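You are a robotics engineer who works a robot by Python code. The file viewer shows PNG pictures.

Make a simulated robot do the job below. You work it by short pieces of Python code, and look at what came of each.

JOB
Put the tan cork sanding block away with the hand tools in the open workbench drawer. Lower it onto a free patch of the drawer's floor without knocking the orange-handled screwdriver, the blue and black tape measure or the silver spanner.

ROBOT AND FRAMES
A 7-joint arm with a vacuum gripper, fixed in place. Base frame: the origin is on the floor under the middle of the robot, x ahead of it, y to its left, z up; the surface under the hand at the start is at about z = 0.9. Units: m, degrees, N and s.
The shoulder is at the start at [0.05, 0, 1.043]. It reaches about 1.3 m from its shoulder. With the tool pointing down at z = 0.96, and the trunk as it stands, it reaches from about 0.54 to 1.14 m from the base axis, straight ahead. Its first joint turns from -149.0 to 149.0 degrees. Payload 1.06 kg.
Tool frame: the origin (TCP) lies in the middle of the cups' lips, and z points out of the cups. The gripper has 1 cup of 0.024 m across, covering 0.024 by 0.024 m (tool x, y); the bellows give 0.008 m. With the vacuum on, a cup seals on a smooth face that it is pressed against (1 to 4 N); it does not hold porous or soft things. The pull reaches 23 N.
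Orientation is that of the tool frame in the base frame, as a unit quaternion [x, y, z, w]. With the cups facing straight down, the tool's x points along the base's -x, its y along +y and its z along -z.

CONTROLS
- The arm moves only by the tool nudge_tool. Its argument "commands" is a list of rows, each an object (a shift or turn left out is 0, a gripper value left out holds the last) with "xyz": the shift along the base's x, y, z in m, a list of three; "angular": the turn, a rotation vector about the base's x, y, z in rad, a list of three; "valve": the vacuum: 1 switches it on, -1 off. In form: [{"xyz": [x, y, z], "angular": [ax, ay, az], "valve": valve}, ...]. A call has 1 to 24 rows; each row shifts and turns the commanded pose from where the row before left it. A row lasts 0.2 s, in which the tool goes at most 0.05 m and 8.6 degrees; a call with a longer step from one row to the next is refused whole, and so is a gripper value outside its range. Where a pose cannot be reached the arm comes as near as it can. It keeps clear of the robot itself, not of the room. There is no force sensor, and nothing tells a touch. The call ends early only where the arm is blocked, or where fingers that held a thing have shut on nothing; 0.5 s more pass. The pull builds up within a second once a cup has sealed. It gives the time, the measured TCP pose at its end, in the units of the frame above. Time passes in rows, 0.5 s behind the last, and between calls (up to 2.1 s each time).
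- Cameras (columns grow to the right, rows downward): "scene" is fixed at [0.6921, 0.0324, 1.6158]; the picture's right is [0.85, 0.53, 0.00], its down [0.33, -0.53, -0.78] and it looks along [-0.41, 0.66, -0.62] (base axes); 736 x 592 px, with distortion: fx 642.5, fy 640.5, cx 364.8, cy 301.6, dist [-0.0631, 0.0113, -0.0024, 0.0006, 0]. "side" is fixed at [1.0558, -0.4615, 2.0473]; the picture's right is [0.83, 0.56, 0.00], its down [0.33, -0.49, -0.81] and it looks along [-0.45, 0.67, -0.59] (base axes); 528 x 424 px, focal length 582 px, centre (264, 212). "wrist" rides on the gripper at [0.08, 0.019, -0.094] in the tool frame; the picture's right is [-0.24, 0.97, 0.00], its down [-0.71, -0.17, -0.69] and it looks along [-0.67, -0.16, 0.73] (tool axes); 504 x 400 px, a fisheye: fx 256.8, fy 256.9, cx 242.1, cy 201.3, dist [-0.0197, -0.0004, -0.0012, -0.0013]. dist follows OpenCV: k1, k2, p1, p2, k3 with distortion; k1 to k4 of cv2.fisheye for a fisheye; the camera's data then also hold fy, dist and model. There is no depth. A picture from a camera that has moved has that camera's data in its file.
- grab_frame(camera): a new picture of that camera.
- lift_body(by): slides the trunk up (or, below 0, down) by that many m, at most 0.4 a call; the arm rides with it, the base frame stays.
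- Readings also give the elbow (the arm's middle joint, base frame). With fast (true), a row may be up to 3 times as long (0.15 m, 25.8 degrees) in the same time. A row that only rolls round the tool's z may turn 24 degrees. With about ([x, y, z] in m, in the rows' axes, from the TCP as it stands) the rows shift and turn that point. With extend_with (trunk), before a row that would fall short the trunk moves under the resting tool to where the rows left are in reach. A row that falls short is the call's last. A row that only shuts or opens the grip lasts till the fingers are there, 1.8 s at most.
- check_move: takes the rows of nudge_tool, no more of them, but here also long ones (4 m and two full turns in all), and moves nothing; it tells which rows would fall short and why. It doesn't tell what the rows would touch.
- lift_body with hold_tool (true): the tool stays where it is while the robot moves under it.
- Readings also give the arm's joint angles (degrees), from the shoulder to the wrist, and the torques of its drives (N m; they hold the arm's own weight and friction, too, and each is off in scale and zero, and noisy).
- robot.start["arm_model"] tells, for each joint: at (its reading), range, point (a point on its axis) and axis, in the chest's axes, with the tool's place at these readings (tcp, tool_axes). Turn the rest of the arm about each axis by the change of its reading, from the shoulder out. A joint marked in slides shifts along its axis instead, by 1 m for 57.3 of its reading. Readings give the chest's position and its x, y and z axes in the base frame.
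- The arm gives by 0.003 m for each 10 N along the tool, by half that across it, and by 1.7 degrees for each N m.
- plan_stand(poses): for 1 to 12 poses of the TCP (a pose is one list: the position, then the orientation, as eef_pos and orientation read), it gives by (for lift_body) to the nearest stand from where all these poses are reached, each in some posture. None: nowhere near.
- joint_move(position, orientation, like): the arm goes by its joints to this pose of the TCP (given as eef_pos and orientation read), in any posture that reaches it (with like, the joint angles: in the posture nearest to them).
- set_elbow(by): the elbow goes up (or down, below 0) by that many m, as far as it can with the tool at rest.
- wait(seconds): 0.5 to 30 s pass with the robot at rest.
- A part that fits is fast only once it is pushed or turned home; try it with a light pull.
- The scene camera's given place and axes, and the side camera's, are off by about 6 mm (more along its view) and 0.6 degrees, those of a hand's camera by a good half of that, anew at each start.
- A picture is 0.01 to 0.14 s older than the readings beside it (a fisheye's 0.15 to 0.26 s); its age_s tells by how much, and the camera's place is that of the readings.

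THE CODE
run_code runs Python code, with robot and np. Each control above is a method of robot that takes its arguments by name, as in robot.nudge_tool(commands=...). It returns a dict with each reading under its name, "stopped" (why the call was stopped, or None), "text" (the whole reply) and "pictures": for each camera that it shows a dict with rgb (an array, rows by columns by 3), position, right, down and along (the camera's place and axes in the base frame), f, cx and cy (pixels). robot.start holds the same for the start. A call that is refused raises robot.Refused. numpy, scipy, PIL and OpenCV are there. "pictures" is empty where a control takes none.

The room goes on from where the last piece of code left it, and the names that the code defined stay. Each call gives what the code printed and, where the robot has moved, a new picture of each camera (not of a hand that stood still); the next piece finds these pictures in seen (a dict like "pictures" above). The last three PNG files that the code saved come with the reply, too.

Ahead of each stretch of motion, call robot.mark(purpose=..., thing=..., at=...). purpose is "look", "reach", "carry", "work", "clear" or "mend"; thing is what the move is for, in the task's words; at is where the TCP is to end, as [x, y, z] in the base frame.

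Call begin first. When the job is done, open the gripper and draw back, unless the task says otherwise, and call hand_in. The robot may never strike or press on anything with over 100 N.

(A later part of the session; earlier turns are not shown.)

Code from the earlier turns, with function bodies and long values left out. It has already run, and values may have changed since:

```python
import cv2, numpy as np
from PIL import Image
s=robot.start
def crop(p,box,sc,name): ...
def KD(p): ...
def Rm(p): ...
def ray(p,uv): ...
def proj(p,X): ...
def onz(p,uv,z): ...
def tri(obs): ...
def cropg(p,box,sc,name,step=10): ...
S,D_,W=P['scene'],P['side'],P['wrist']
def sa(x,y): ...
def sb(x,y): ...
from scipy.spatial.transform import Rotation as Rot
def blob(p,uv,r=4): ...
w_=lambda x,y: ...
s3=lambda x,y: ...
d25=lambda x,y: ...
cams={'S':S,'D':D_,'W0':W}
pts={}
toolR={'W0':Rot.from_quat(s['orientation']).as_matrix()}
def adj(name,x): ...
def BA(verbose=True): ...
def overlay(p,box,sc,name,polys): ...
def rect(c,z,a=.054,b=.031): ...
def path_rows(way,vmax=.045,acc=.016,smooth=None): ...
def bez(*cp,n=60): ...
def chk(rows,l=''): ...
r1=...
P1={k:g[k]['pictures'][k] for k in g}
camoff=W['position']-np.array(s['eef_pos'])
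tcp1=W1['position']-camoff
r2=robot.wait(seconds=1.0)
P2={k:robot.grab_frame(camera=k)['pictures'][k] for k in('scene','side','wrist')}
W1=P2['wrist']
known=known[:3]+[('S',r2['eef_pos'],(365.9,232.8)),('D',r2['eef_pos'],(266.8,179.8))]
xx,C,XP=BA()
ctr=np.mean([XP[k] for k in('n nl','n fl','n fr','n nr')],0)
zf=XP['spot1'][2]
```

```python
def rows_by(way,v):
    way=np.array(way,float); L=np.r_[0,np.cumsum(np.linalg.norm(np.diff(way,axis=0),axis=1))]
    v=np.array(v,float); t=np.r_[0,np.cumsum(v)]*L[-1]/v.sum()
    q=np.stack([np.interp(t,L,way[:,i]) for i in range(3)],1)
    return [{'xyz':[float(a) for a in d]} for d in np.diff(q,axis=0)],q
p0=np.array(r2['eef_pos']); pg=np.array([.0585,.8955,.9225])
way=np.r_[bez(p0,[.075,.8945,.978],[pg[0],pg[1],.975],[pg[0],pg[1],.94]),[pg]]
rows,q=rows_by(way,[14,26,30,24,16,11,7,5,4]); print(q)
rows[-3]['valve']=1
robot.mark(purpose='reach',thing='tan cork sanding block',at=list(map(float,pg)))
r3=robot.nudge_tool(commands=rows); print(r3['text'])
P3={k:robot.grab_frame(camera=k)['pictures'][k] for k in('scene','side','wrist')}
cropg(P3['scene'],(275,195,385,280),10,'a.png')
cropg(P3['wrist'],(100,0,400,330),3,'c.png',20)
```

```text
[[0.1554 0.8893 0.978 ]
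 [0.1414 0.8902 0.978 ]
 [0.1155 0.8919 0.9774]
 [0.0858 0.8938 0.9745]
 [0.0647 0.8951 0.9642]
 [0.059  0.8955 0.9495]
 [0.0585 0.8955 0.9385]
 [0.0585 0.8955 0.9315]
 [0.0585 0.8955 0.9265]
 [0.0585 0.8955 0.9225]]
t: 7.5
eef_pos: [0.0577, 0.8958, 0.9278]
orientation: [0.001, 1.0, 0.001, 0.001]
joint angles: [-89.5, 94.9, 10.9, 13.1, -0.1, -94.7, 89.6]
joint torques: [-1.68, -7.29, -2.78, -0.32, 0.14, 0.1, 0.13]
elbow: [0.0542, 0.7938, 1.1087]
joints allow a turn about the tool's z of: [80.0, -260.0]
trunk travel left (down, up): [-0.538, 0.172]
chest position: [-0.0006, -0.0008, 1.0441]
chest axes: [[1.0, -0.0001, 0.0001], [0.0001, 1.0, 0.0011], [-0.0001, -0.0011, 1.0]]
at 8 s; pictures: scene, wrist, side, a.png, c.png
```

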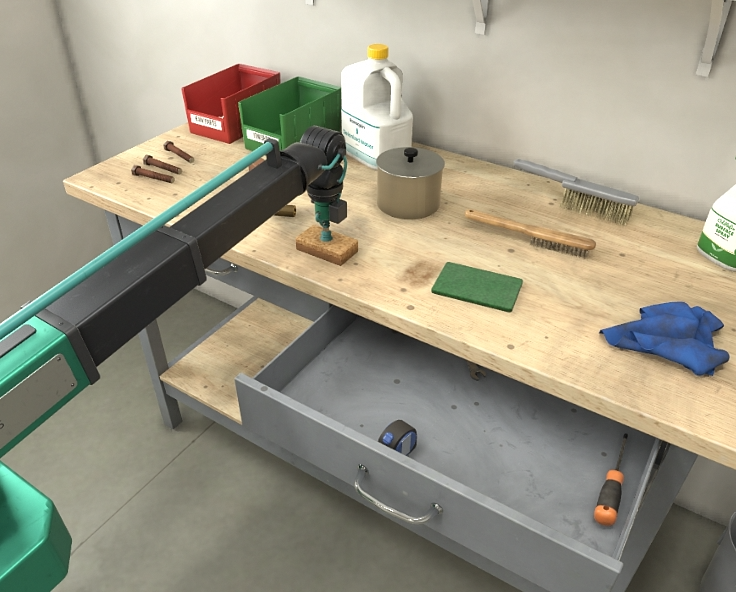

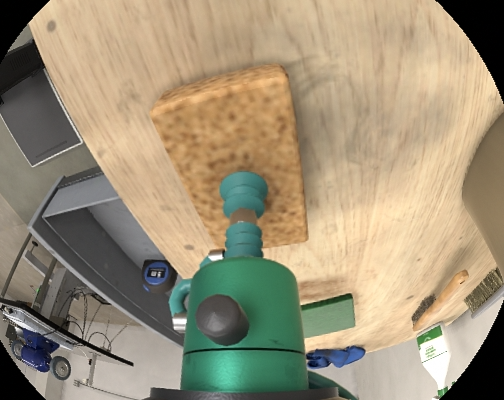

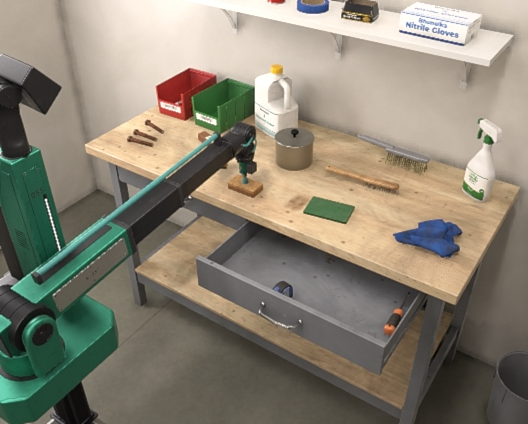

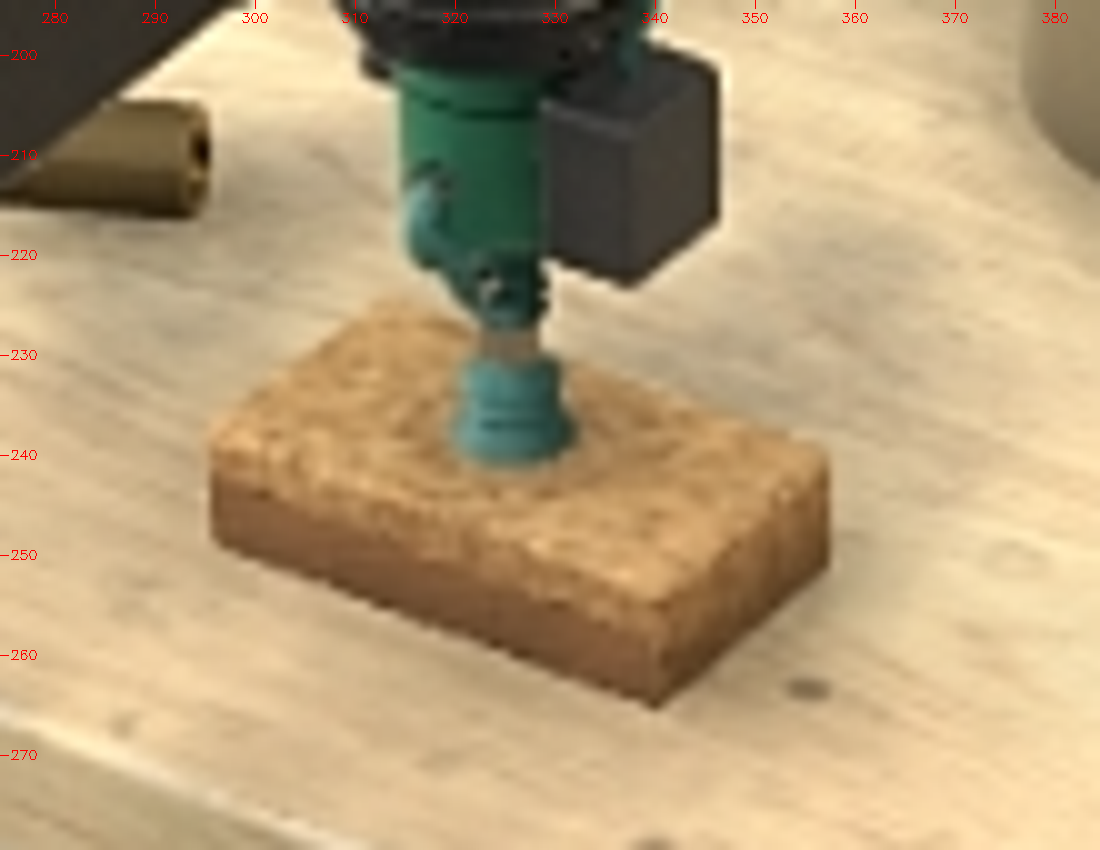

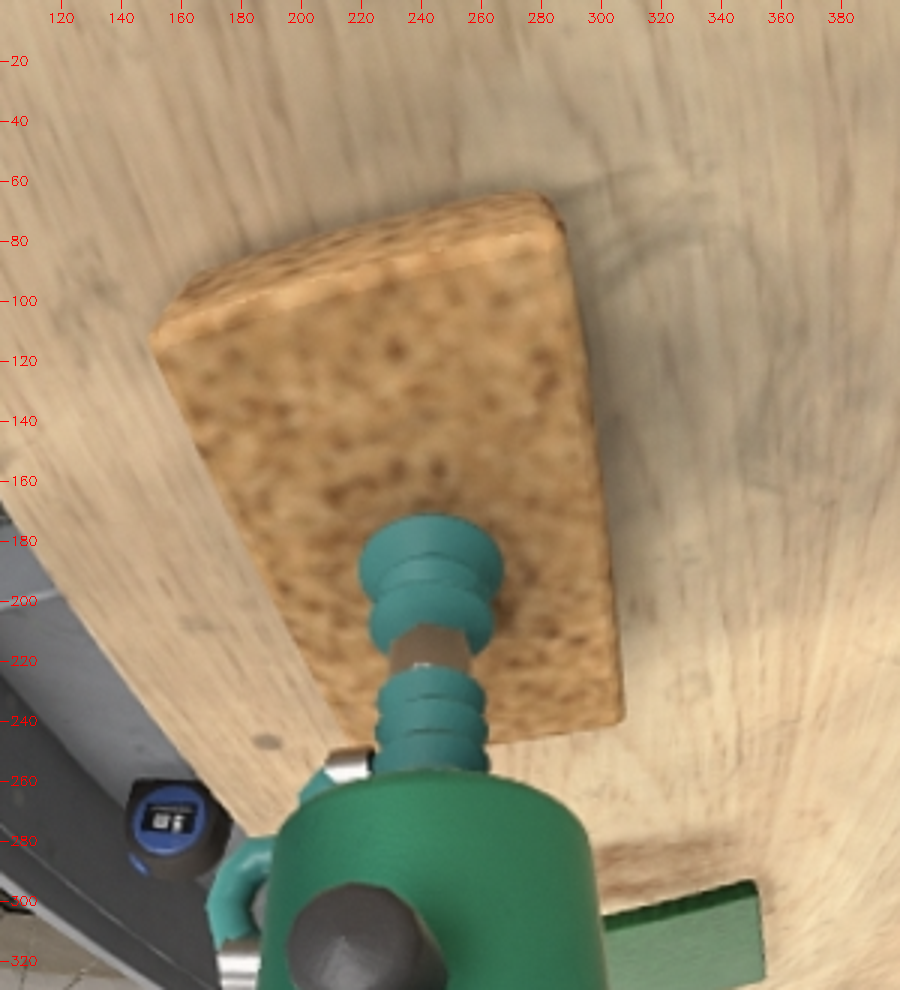

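```python
place=np.array([.245,.685,.774])
robot.mark(purpose='carry',thing='tan cork sanding block',at=list(map(float,place)))
cmd=pg.copy()
rows=[{'xyz':[0,0,.006],'valve':1},{'xyz':[0,0,.012]},{'xyz':[.001,-.001,.018]},{'xyz':[.004,-.005,.014]}]
cmd=cmd+np.sum([r['xyz'] for r in rows],0)
r4=robot.nudge_tool(commands=rows); print(r4['text'],cmd)
P4={k:robot.grab_frame(camera=k)['pictures'][k] for k in('scene','side','wrist')}
cropg(P4['scene'],(275,185,385,280),8,'a.png')
```

```text
t: 8.7
eef_pos: [0.0592, 0.8882, 0.9715]
orientation: [-0.001, 1.0, 0.0, 0.001]
joint angles: [-89.3, 97.7, 10.9, 13.1, -0.1, -97.8, 89.3]
joint torques: [-2.63, 2.6, -0.33, 1.91, 0.02, 0.22, 0.21]
elbow: [0.0584, 0.788, 1.1512]
joints allow a turn about the tool's z of: [80.0, -260.0]
trunk travel left (down, up): [-0.538, 0.172]
chest position: [-0.0004, 0.0002, 1.0442]
chest axes: [[1.0, 0.0001, 0.0001], [-0.0001, 1.0, -0.0002], [-0.0001, 0.0002, 1.0]] [0.0635 0.8895 0.9725]
at 9 s; pictures: scene, wrist, side, a.png
```

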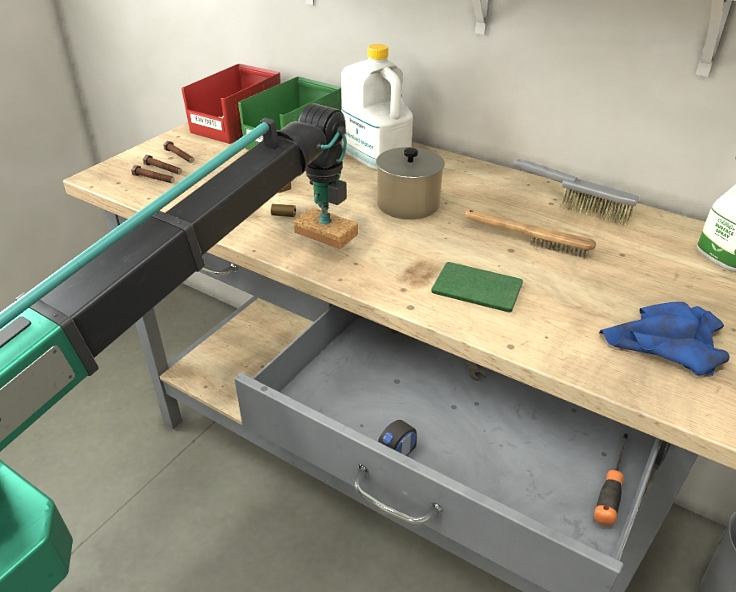

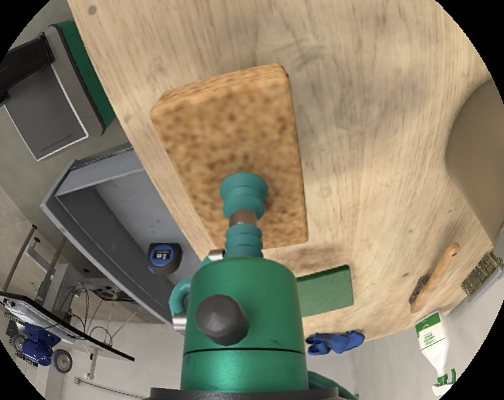

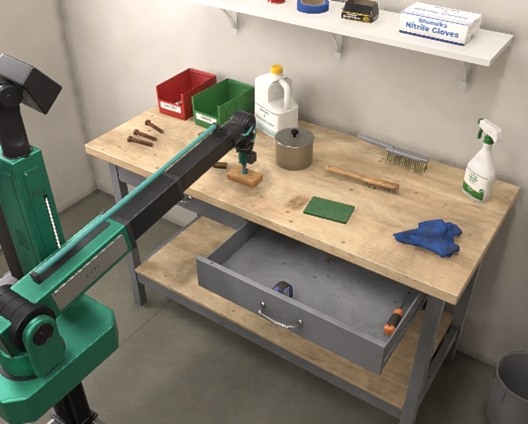

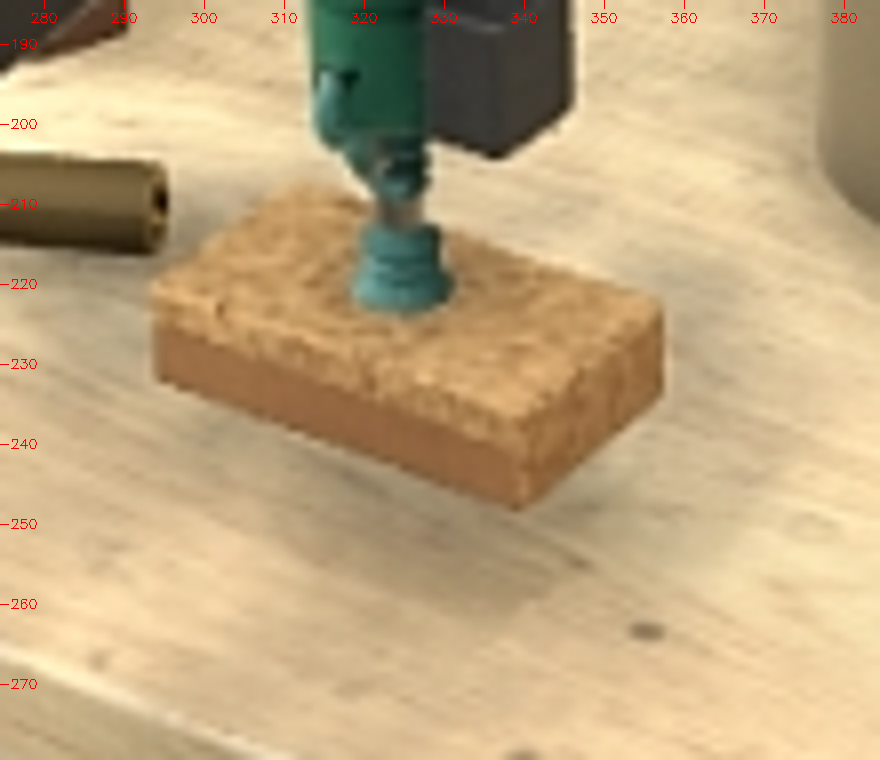

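```python
pb=np.array([.245,.688,.812])
way=np.r_[bez(cmd,[.20,.74,1.0],[.245,.688,1.0],[.245,.688,.89]),[pb]]
rows=path_rows(way,vmax=.035,acc=.012)
q=cmd+np.cumsum([r['xyz'] for r in rows],0); print(q)
c=robot.check_move(commands=rows+[{'xyz':[0,0,-.045]}])['text']; print(c)
if 'every row' in c:
    robot.mark(purpose='carry',thing='tan cork sanding block',at=[.245,.688,.774])
    r5=robot.nudge_tool(commands=rows); print(r5['text']); cmd=q[-1]
    P5={k:robot.grab_frame(camera=k)['pictures'][k] for k in('scene','side','wrist')}
    cropg(P5['scene'],(220,280,460,480),4,'a.png',20)
    cropg(P5['wrist'],(0,0,504,400),2.5,'c.png',20)
```

```text
[[0.0713 0.8809 0.9741]
 [0.087  0.8637 0.9771]
 [0.1098 0.8386 0.9812]
 [0.1327 0.8135 0.9848]
 [0.1556 0.7882 0.9872]
 [0.1784 0.7628 0.9876]
 [0.2011 0.7375 0.9842]
 [0.2224 0.7136 0.9727]
 [0.2377 0.6963 0.9481]
 [0.244  0.6891 0.9155]
 [0.245  0.688  0.8814]
 [0.245  0.688  0.8472]
 [0.245  0.688  0.8237]
 [0.245  0.688  0.812 ]]
every row is in reach
t: 11.9
eef_pos: [0.2439, 0.6877, 0.8097]
orientation: [-0.001, 1.0, -0.001, 0.001]
joint angles: [-74.3, 86.8, 5.7, 7.7, -0.1, -86.8, 74.3]
joint torques: [-1.75, 1.74, -1.67, 1.21, 0.06, 0.41, 0.13]
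elbow: [0.213, 0.5908, 1.0083]
joints allow a turn about the tool's z of: [90.0, -240.0]
trunk travel left (down, up): [-0.538, 0.172]
chest position: [-0.0003, 0.0002, 1.0443]
chest axes: [[1.0, 0.0, 0.0], [0.0, 1.0, -0.0002], [0.0, 0.0002, 1.0]]
at 12 s; pictures: scene, wrist, side, a.png, c.png
```

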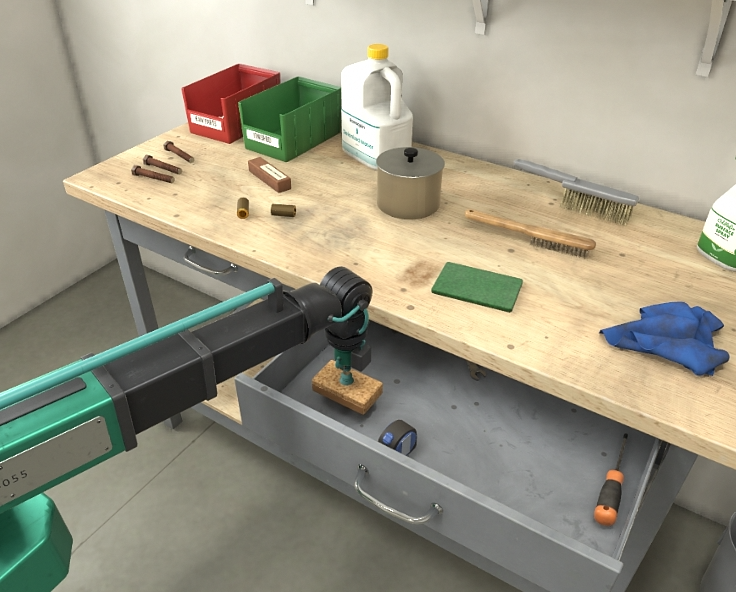

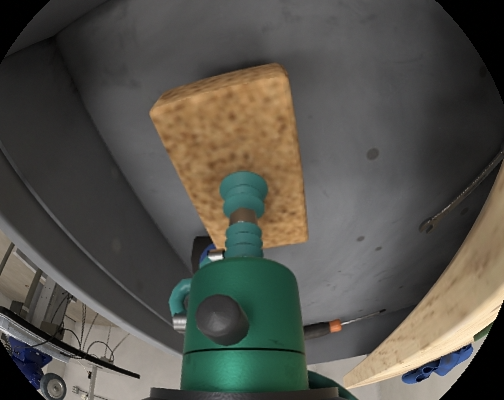

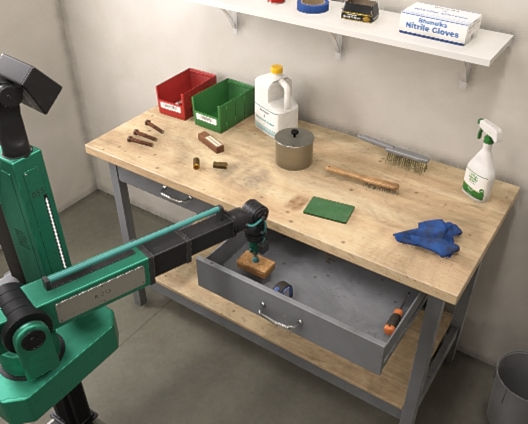

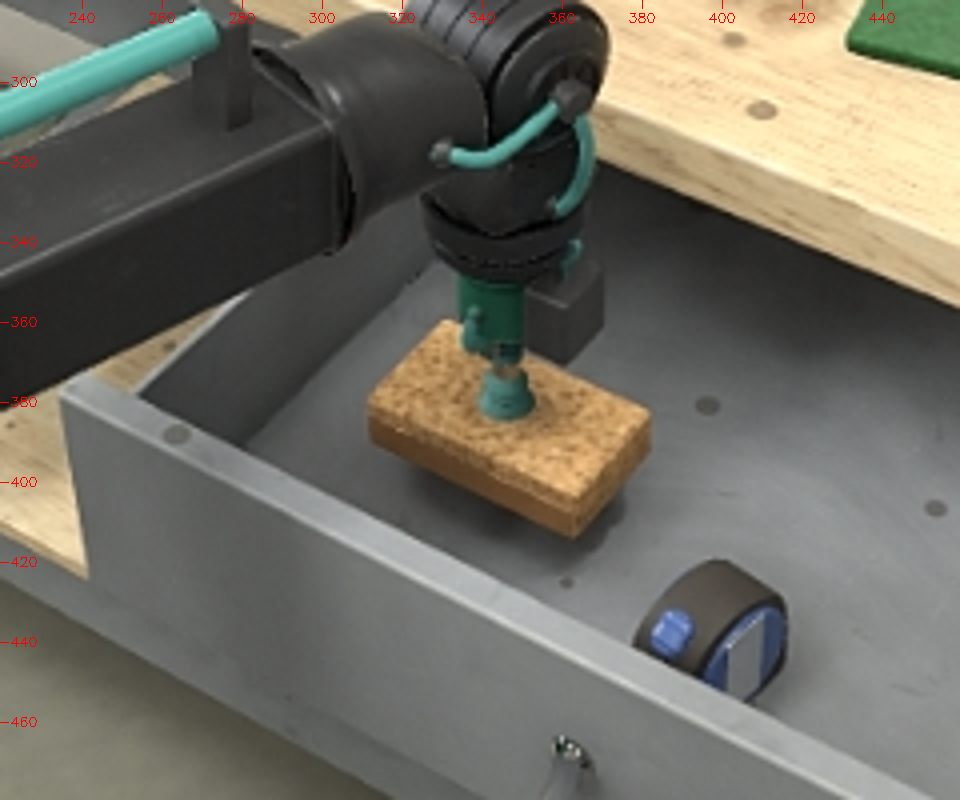

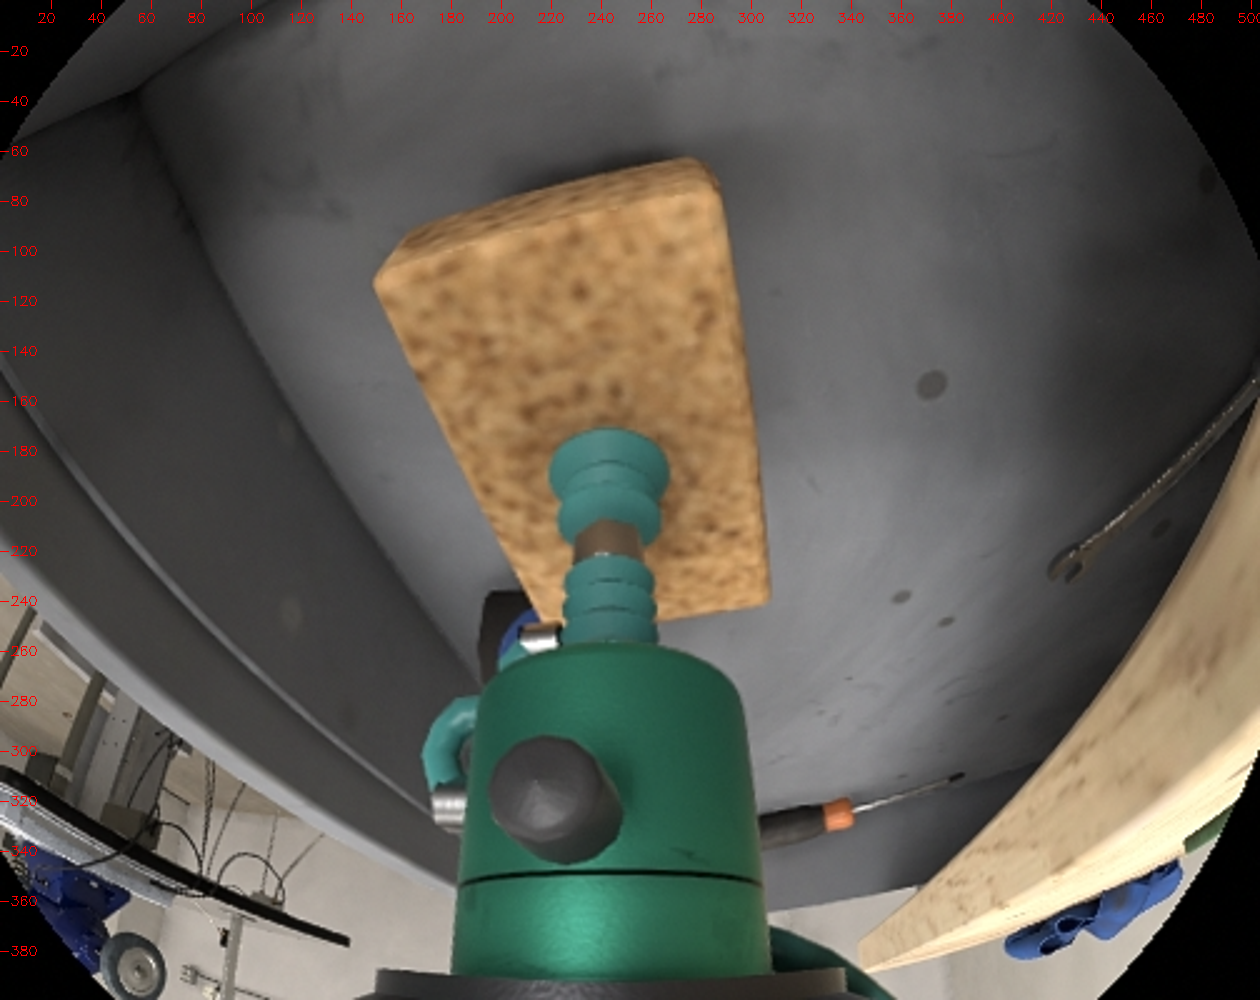

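```python
W5=P5['wrist']; cams['W5']=W5; toolR['W5']=Rot.from_quat(r5['orientation']).as_matrix()
print(W5['position']-r5['eef_pos'])
pts['spot1'][1]['W5']=blob(W5,(372.5,153.5),10)
pts['spot2'][1]['W5']=blob(W5,(360.3,238.3),6)
pts['spot3'][1]['W5']=blob(W5,(378.3,248.3),5)
pts['fcorner']=('floor',{'W1':(61.5,128),'W5':(54,36)})
known+= [('S',r5['eef_pos'],(346.3,379.3))]
xx,C,XP=BA()
```

```text
[-0.0799  0.018   0.0942]
cam [[ 0.0024 -0.004  -0.003   0.0083 -0.0038  0.0104]
 [ 0.0054 -0.0012  0.005  -0.0095 -0.0009 -0.0041]
 [ 0.0064  0.0007 -0.0076 -0.0074 -0.0073 -0.0019]]
{'bench': (np.float64(0.898), np.float64(0.0008)), 'top': (np.float64(0.9256), np.float64(0.0009)), 'floor': (np.float64(0.7418), np.float64(0.001)), 'front': (np.float64(0.8579), np.float64(0.0075))}
b1 [-0.406   0.8502  0.898 ] {'W0': [-0.1, -0.0], 'S': [0.1, -0.0]}
b2 [-0.3691  0.8967  0.898 ] {'W0': [-0.1, -0.0], 'S': [0.2, -0.1]}
b3 [-0.2965  0.8301  0.898 ] {'W0': [-0.1, 0.0], 'S': [0.1, -0.1], 'D': [-0.0, -0.2]}
b4 [-0.0648  0.8158  0.898 ] {'W0': [0.1, 0.2], 'S': [-0.1, -0.1]}
benchspot [0.4788 0.8271 0.898 ] {'S': [0.1, -0.0], 'D': [-0.1, 0.0]}
benchspot2 [0.288  0.8321 0.898 ] {'S': [1.4, -1.2], 'D': [0.8, -0.7], 'W1': [-3.3, -0.2]}
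benchspot3 [0.2508 0.8662 0.898 ] {'S': [0.0, 0.1], 'D': [-0.0, -0.2]}
benchspot4 [0.1351 0.8282 0.898 ] {'S': [-0.3, 0.0], 'D': [-0.5, -0.0], 'W1': [0.2, 0.1]}
spot1 [0.2872 0.7919 0.7418] {'S': [-0.1, 0.0], 'D': [-0.1, 0.1], 'W5': [0.1, 0.1]}
spot2 [0.4077 0.7914 0.7418] {'S': [-0.1, -0.0], 'D': [-0.1, 0.1], 'W5': [0.1, 0.2]}
spot3 [0.439  0.8215 0.7418] {'S': [-0.1, 0.1], 'D': [0.2, 0.0], 'W5': [0.1, 0.0]}
spot4 [0.5962 0.901  0.7418] {'S': [-0.1, -0.1], 'D': [0.2, 0.2]}
spot5 [0.6735 0.8326 0.7418] {'S': [0.0, -0.2], 'D': [-0.1, 0.4]}
top near-left [0.1002 0.8606 0.9256] {'S': [-0.1, 0.1], 'D': [-0.5, 0.1], 'W0': [0.9, 1.2]}
top far-left [0.1009 0.9227 0.9256] {'S': [-0.1, 0.3], 'D': [-0.1, 0.0], 'W0': [0.4, 0.2]}
top far-right [0.2085 0.9216 0.9256] {'S': [-0.0, 0.0], 'D': [0.0, 0.2], 'W0': [0.0, -0.2]}
top near-right [0.2084 0.8593 0.9256] {'S': [-0.1, -0.1], 'D': [0.2, 0.2]}
bot near-left [0.1005 0.8616 0.898 ] {'S': [0.1, 0.2], 'D': [-0.2, 0.1], 'W0': [0.2, -0.3]}
bot near-right [0.2073 0.8613 0.898 ] {'S': [-0.1, -0.1], 'D': [0.2, 0.2]}
knob [0.1025 1.1461 1.0265] {'S': [0.1, -0.2], 'W0': [0.1, 0.0], 'D': [-0.2, 1.5]}
bush [-0.1656  0.8998  0.9104] {'S': [-0.1, 0.0], 'D': [0.5, -0.2], 'W0': [-0.1, -0.0]}
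front TL [0.1145 0.5502 0.8579] {'S': [0.2, -0.1], 'D': [-0.4, 0.2]}
front TR [0.749  0.5503 0.8579] {'S': [-0.1, 0.2], 'D': [0.3, -0.8]}
n nl [0.0051 0.8647 0.9256] {'S': [0.0, 0.2], 'D': [-0.1, -0.5]}
n fl [0.0041 0.9281 0.9256] {'S': [-0.2, 0.1], 'D': [0.3, -0.1]}
n fr [0.1115 0.9265 0.9256] {'S': [-0.2, -0.0], 'D': [0.1, -0.0], 'W1': [0.0, 0.0]}
n nr [0.1119 0.8655 0.9256] {'S': [-0.0, -0.0], 'D': [-0.2, 0.0], 'W1': [0.0, 0.0]}
n bnr [0.1104 0.8672 0.898 ] {'S': [0.1, -0.0], 'D': [-0.1, 0.1]}
fspot [0.2907 0.6632 0.7418] {'S': [0.1, -0.0], 'W1': [-0.1, -0.0]}
bs5 [0.1303 0.8888 0.898 ] {'S': [0.3, 0.6], 'W1': [-0.0, -0.1]}
fcorner [0.1204 0.5761 0.7418] {'W1': [-5.6, -7.8], 'W5': [0.3, 0.3]}
S [-0.6504  0.1065]
D [-0.1638 -0.0875]
W0 [-0.0747 -0.0832]
S [ 0.4822 -0.7779]
D [ 0.3048 -0.6618]
S [0.2308 0.3793]
at 12 s; pictures: none, as the robot has not moved
```

```python
robot.mark(purpose='carry',thing='tan cork sanding block',at=[.244,.688,.771])
rows=[{'xyz':[0,0,-d]} for d in(.009,.012,.008,.005,.003,.002)]
r6=robot.nudge_tool(commands=rows); print(r6['text'])
P6={k:robot.grab_frame(camera=k)['pictures'][k] for k in('scene','side','wrist')}
cropg(P6['scene'],(290,350,430,460),7,'a.png',20)
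cropg(P6['wrist'],(0,0,504,400),2.5,'c.png',20)
```

```text
t: 13.2
eef_pos: [0.242, 0.6871, 0.7762]
orientation: [-0.001, 1.0, 0.001, 0.001]
joint angles: [-74.3, 83.9, 5.8, 7.8, -0.1, -83.9, 74.4]
joint torques: [-1.56, -3.45, -1.97, 1.39, 0.1, 0.31, 0.1]
elbow: [0.2156, 0.593, 0.9756]
joints allow a turn about the tool's z of: [90.0, -240.0]
trunk travel left (down, up): [-0.538, 0.172]
chest position: [-0.0001, -0.0001, 1.0432]
chest axes: [[1.0, 0.0, 0.0003], [0.0, 1.0, 0.0006], [-0.0003, -0.0006, 1.0]]
at 13 s; pictures: scene, wrist, side, a.png, c.png
```

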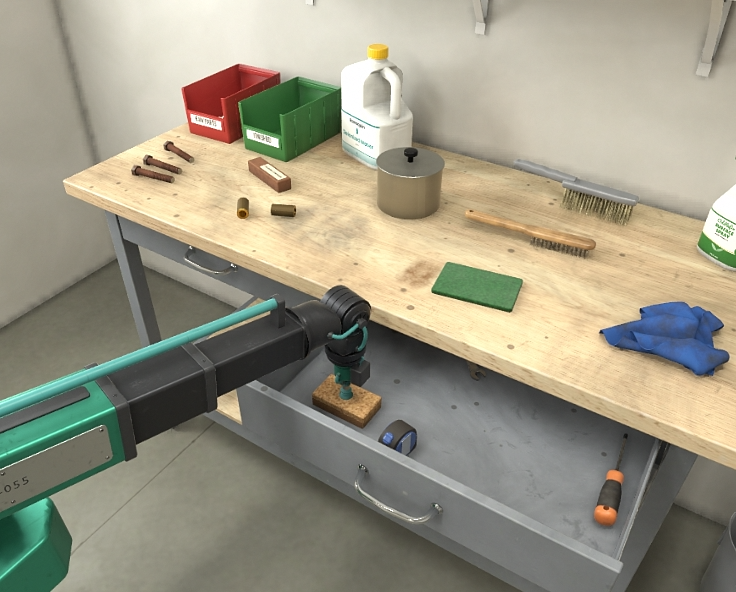

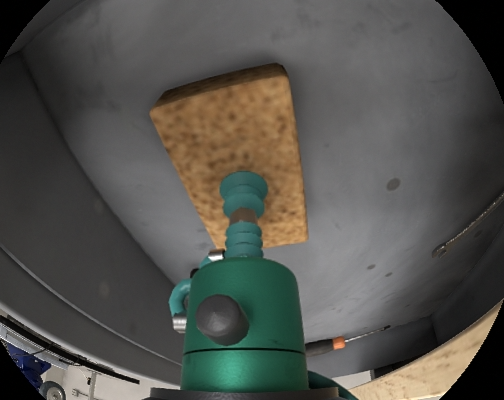

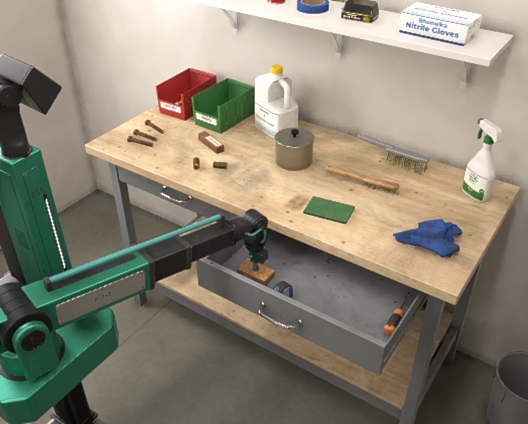

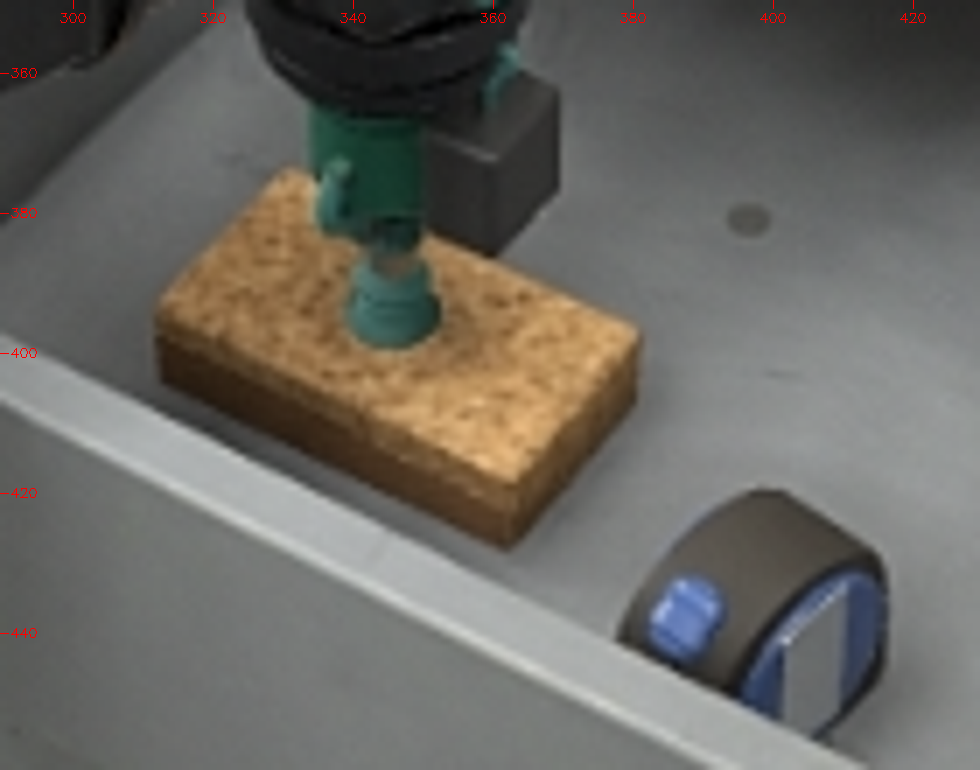

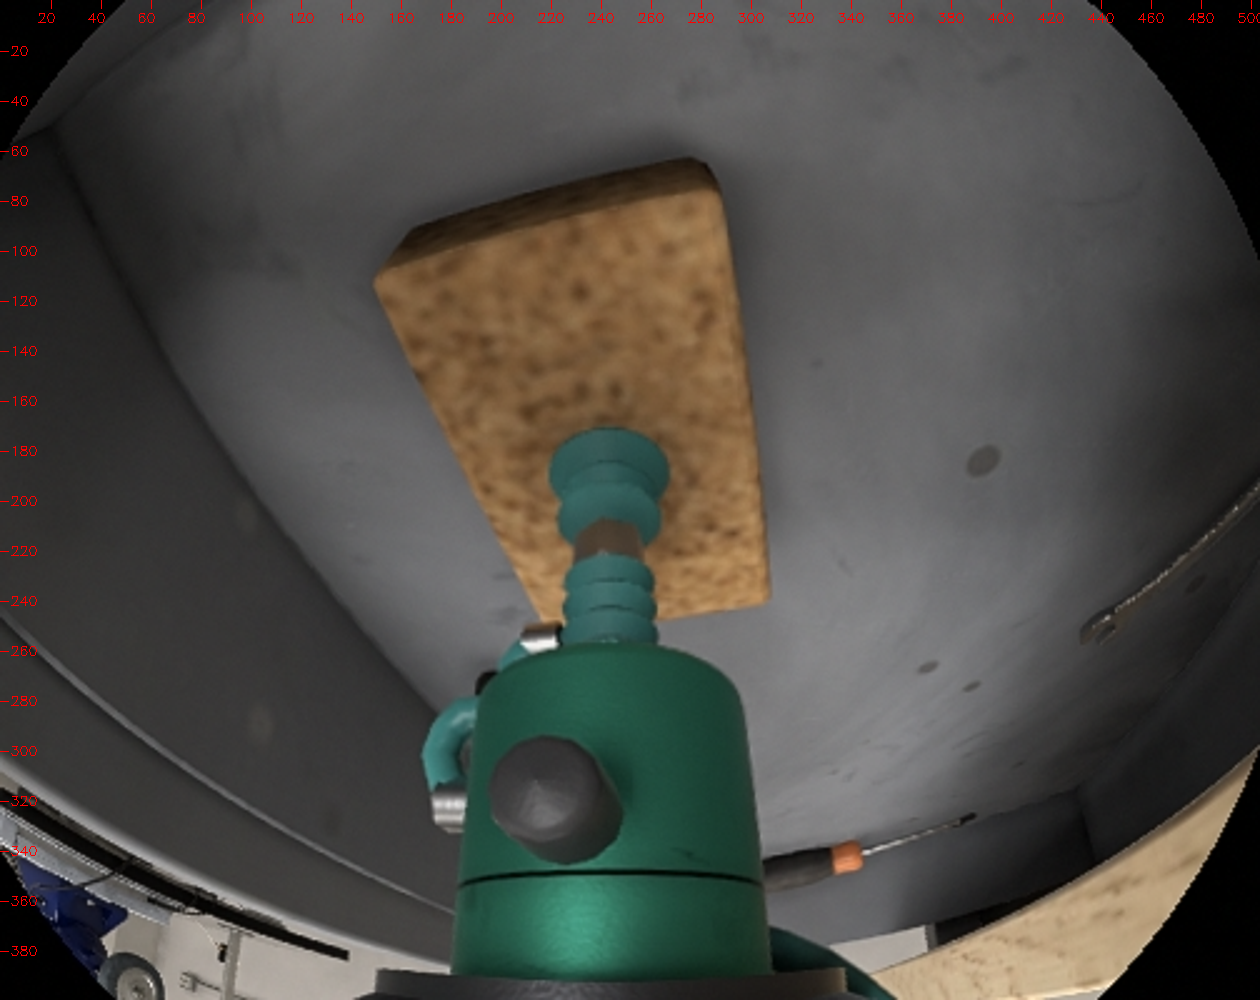

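```python
rows=[{'valve':-1},{'xyz':[0,0,0]},{'xyz':[0,0,0]},{'xyz':[0,0,.002]}]+[{'xyz':[0,0,d]} for d in(.004,.010,.02,.035,.045,.045,.04,.025,.012)]
robot.mark(purpose='clear',thing='tan cork sanding block',at=[.244,.688,1.01])
r7=robot.nudge_tool(commands=rows); print(r7['text'])
P7={k:robot.grab_frame(camera=k)['pictures'][k] for k in('scene','side','wrist')}
cropg(P7['scene'],(220,280,660,560),2.8,'a.png',20)
cropg(P7['wrist'],(0,0,504,400),2.5,'c.png',20)
df=np.abs(P7['scene']['rgb'].astype(int)-S['rgb'].astype(int)).max(2); Image.fromarray(np.clip(df*3,0,255).astype(np.uint8)).save('b.png')
```

```text
t: 16.6
eef_pos: [0.242, 0.6853, 1.0096]
orientation: [-0.001, 1.0, 0.001, 0.001]
joint angles: [-74.4, 102.6, 6.2, 8.0, -0.1, -102.5, 74.4]
joint torques: [-1.19, 13.04, 5.83, 6.54, 0.16, 0.23, 0.05]
elbow: [0.2172, 0.5898, 1.1815]
joints allow a turn about the tool's z of: [90.0, -240.0]
trunk travel left (down, up): [-0.538, 0.172]
chest position: [0.0003, -0.0002, 1.0432]
chest axes: [[1.0, 0.0, 0.0], [0.0, 1.0, 0.0], [0.0, 0.0, 1.0]]
at 17 s; pictures: scene, wrist, side, a.png, c.png, b.png
```

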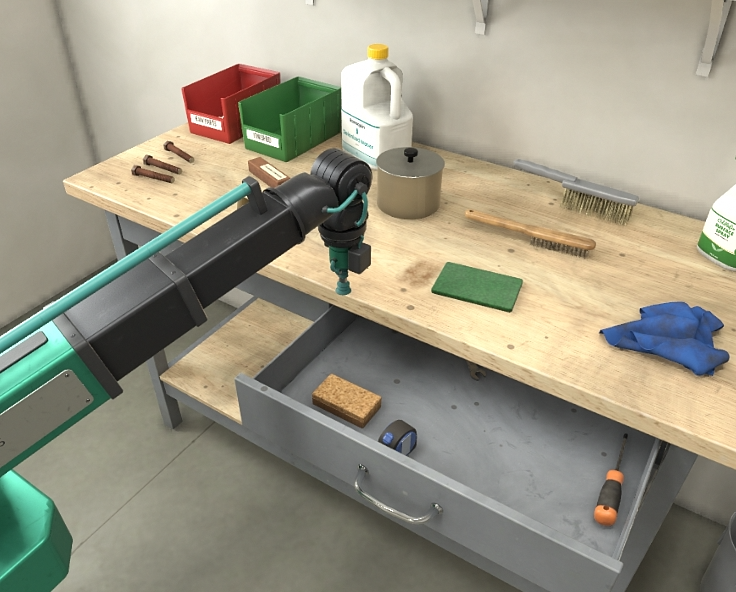

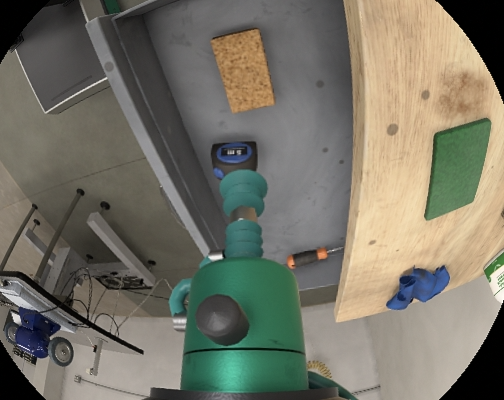

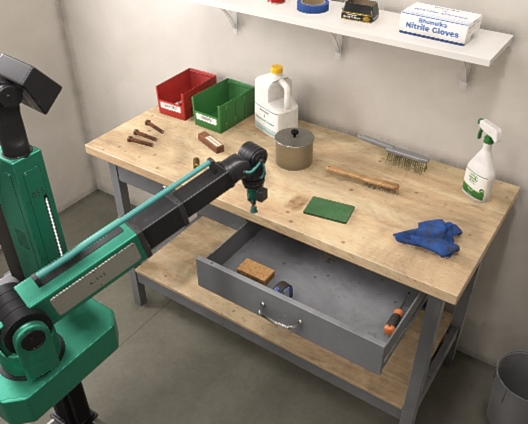

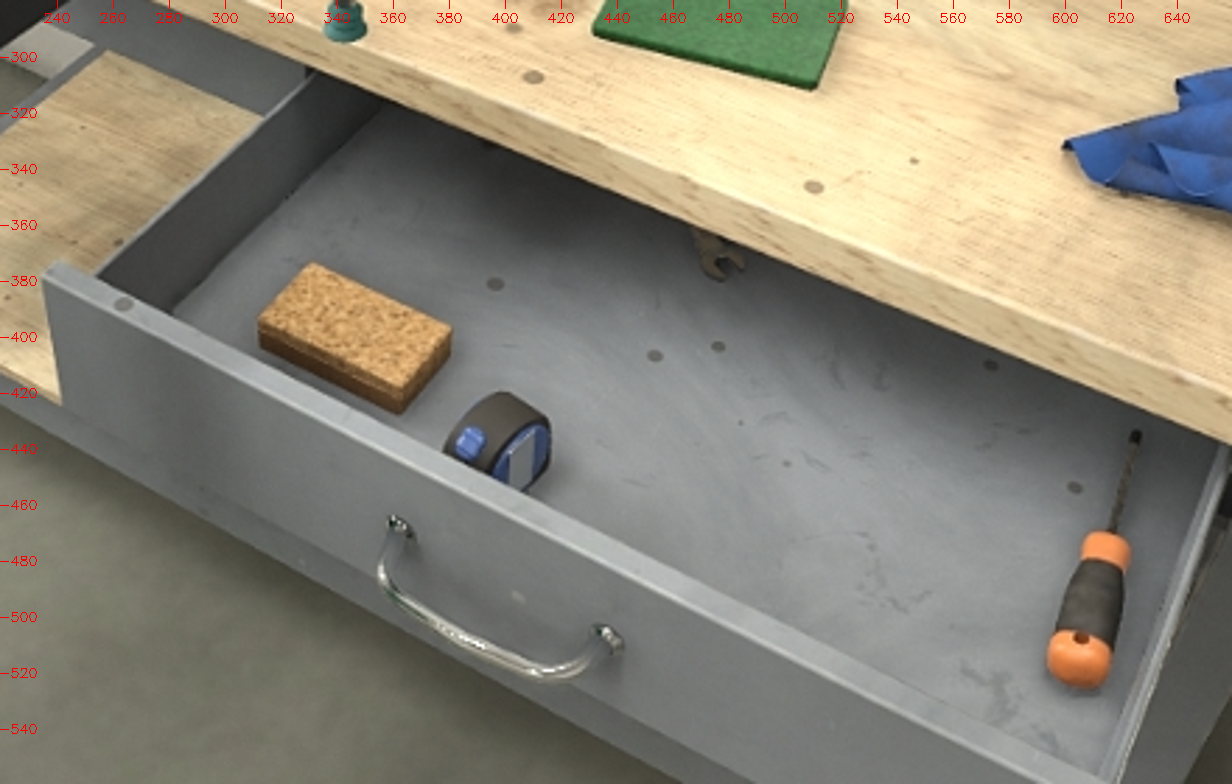

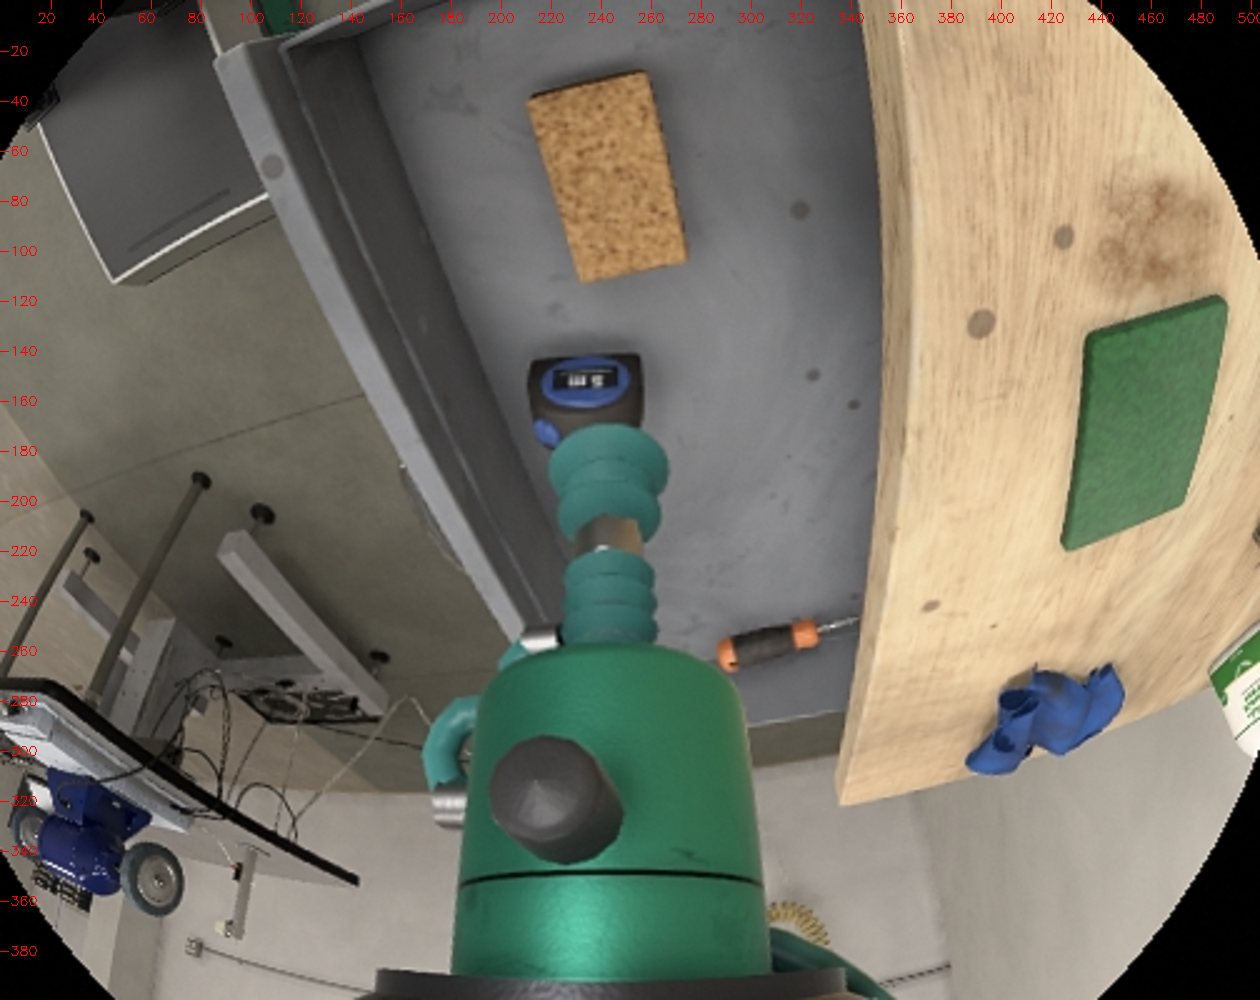

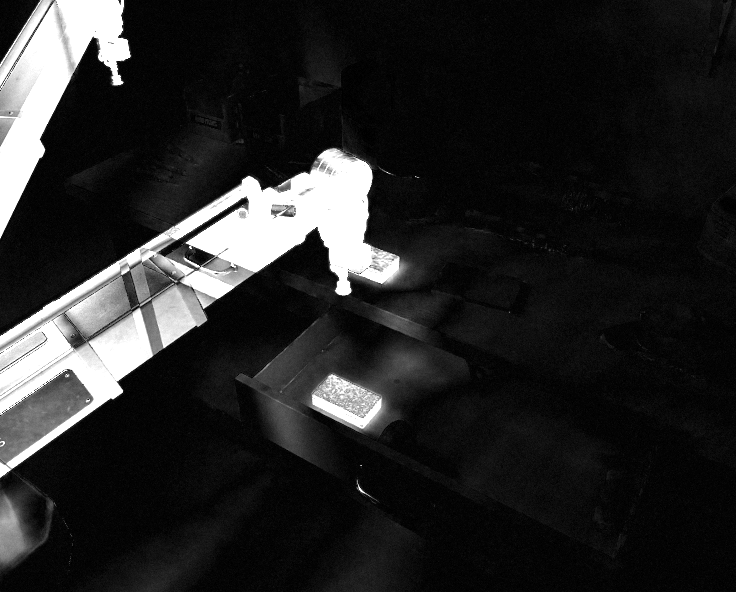

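Request:
hand_in()

```text
Handed in.
```

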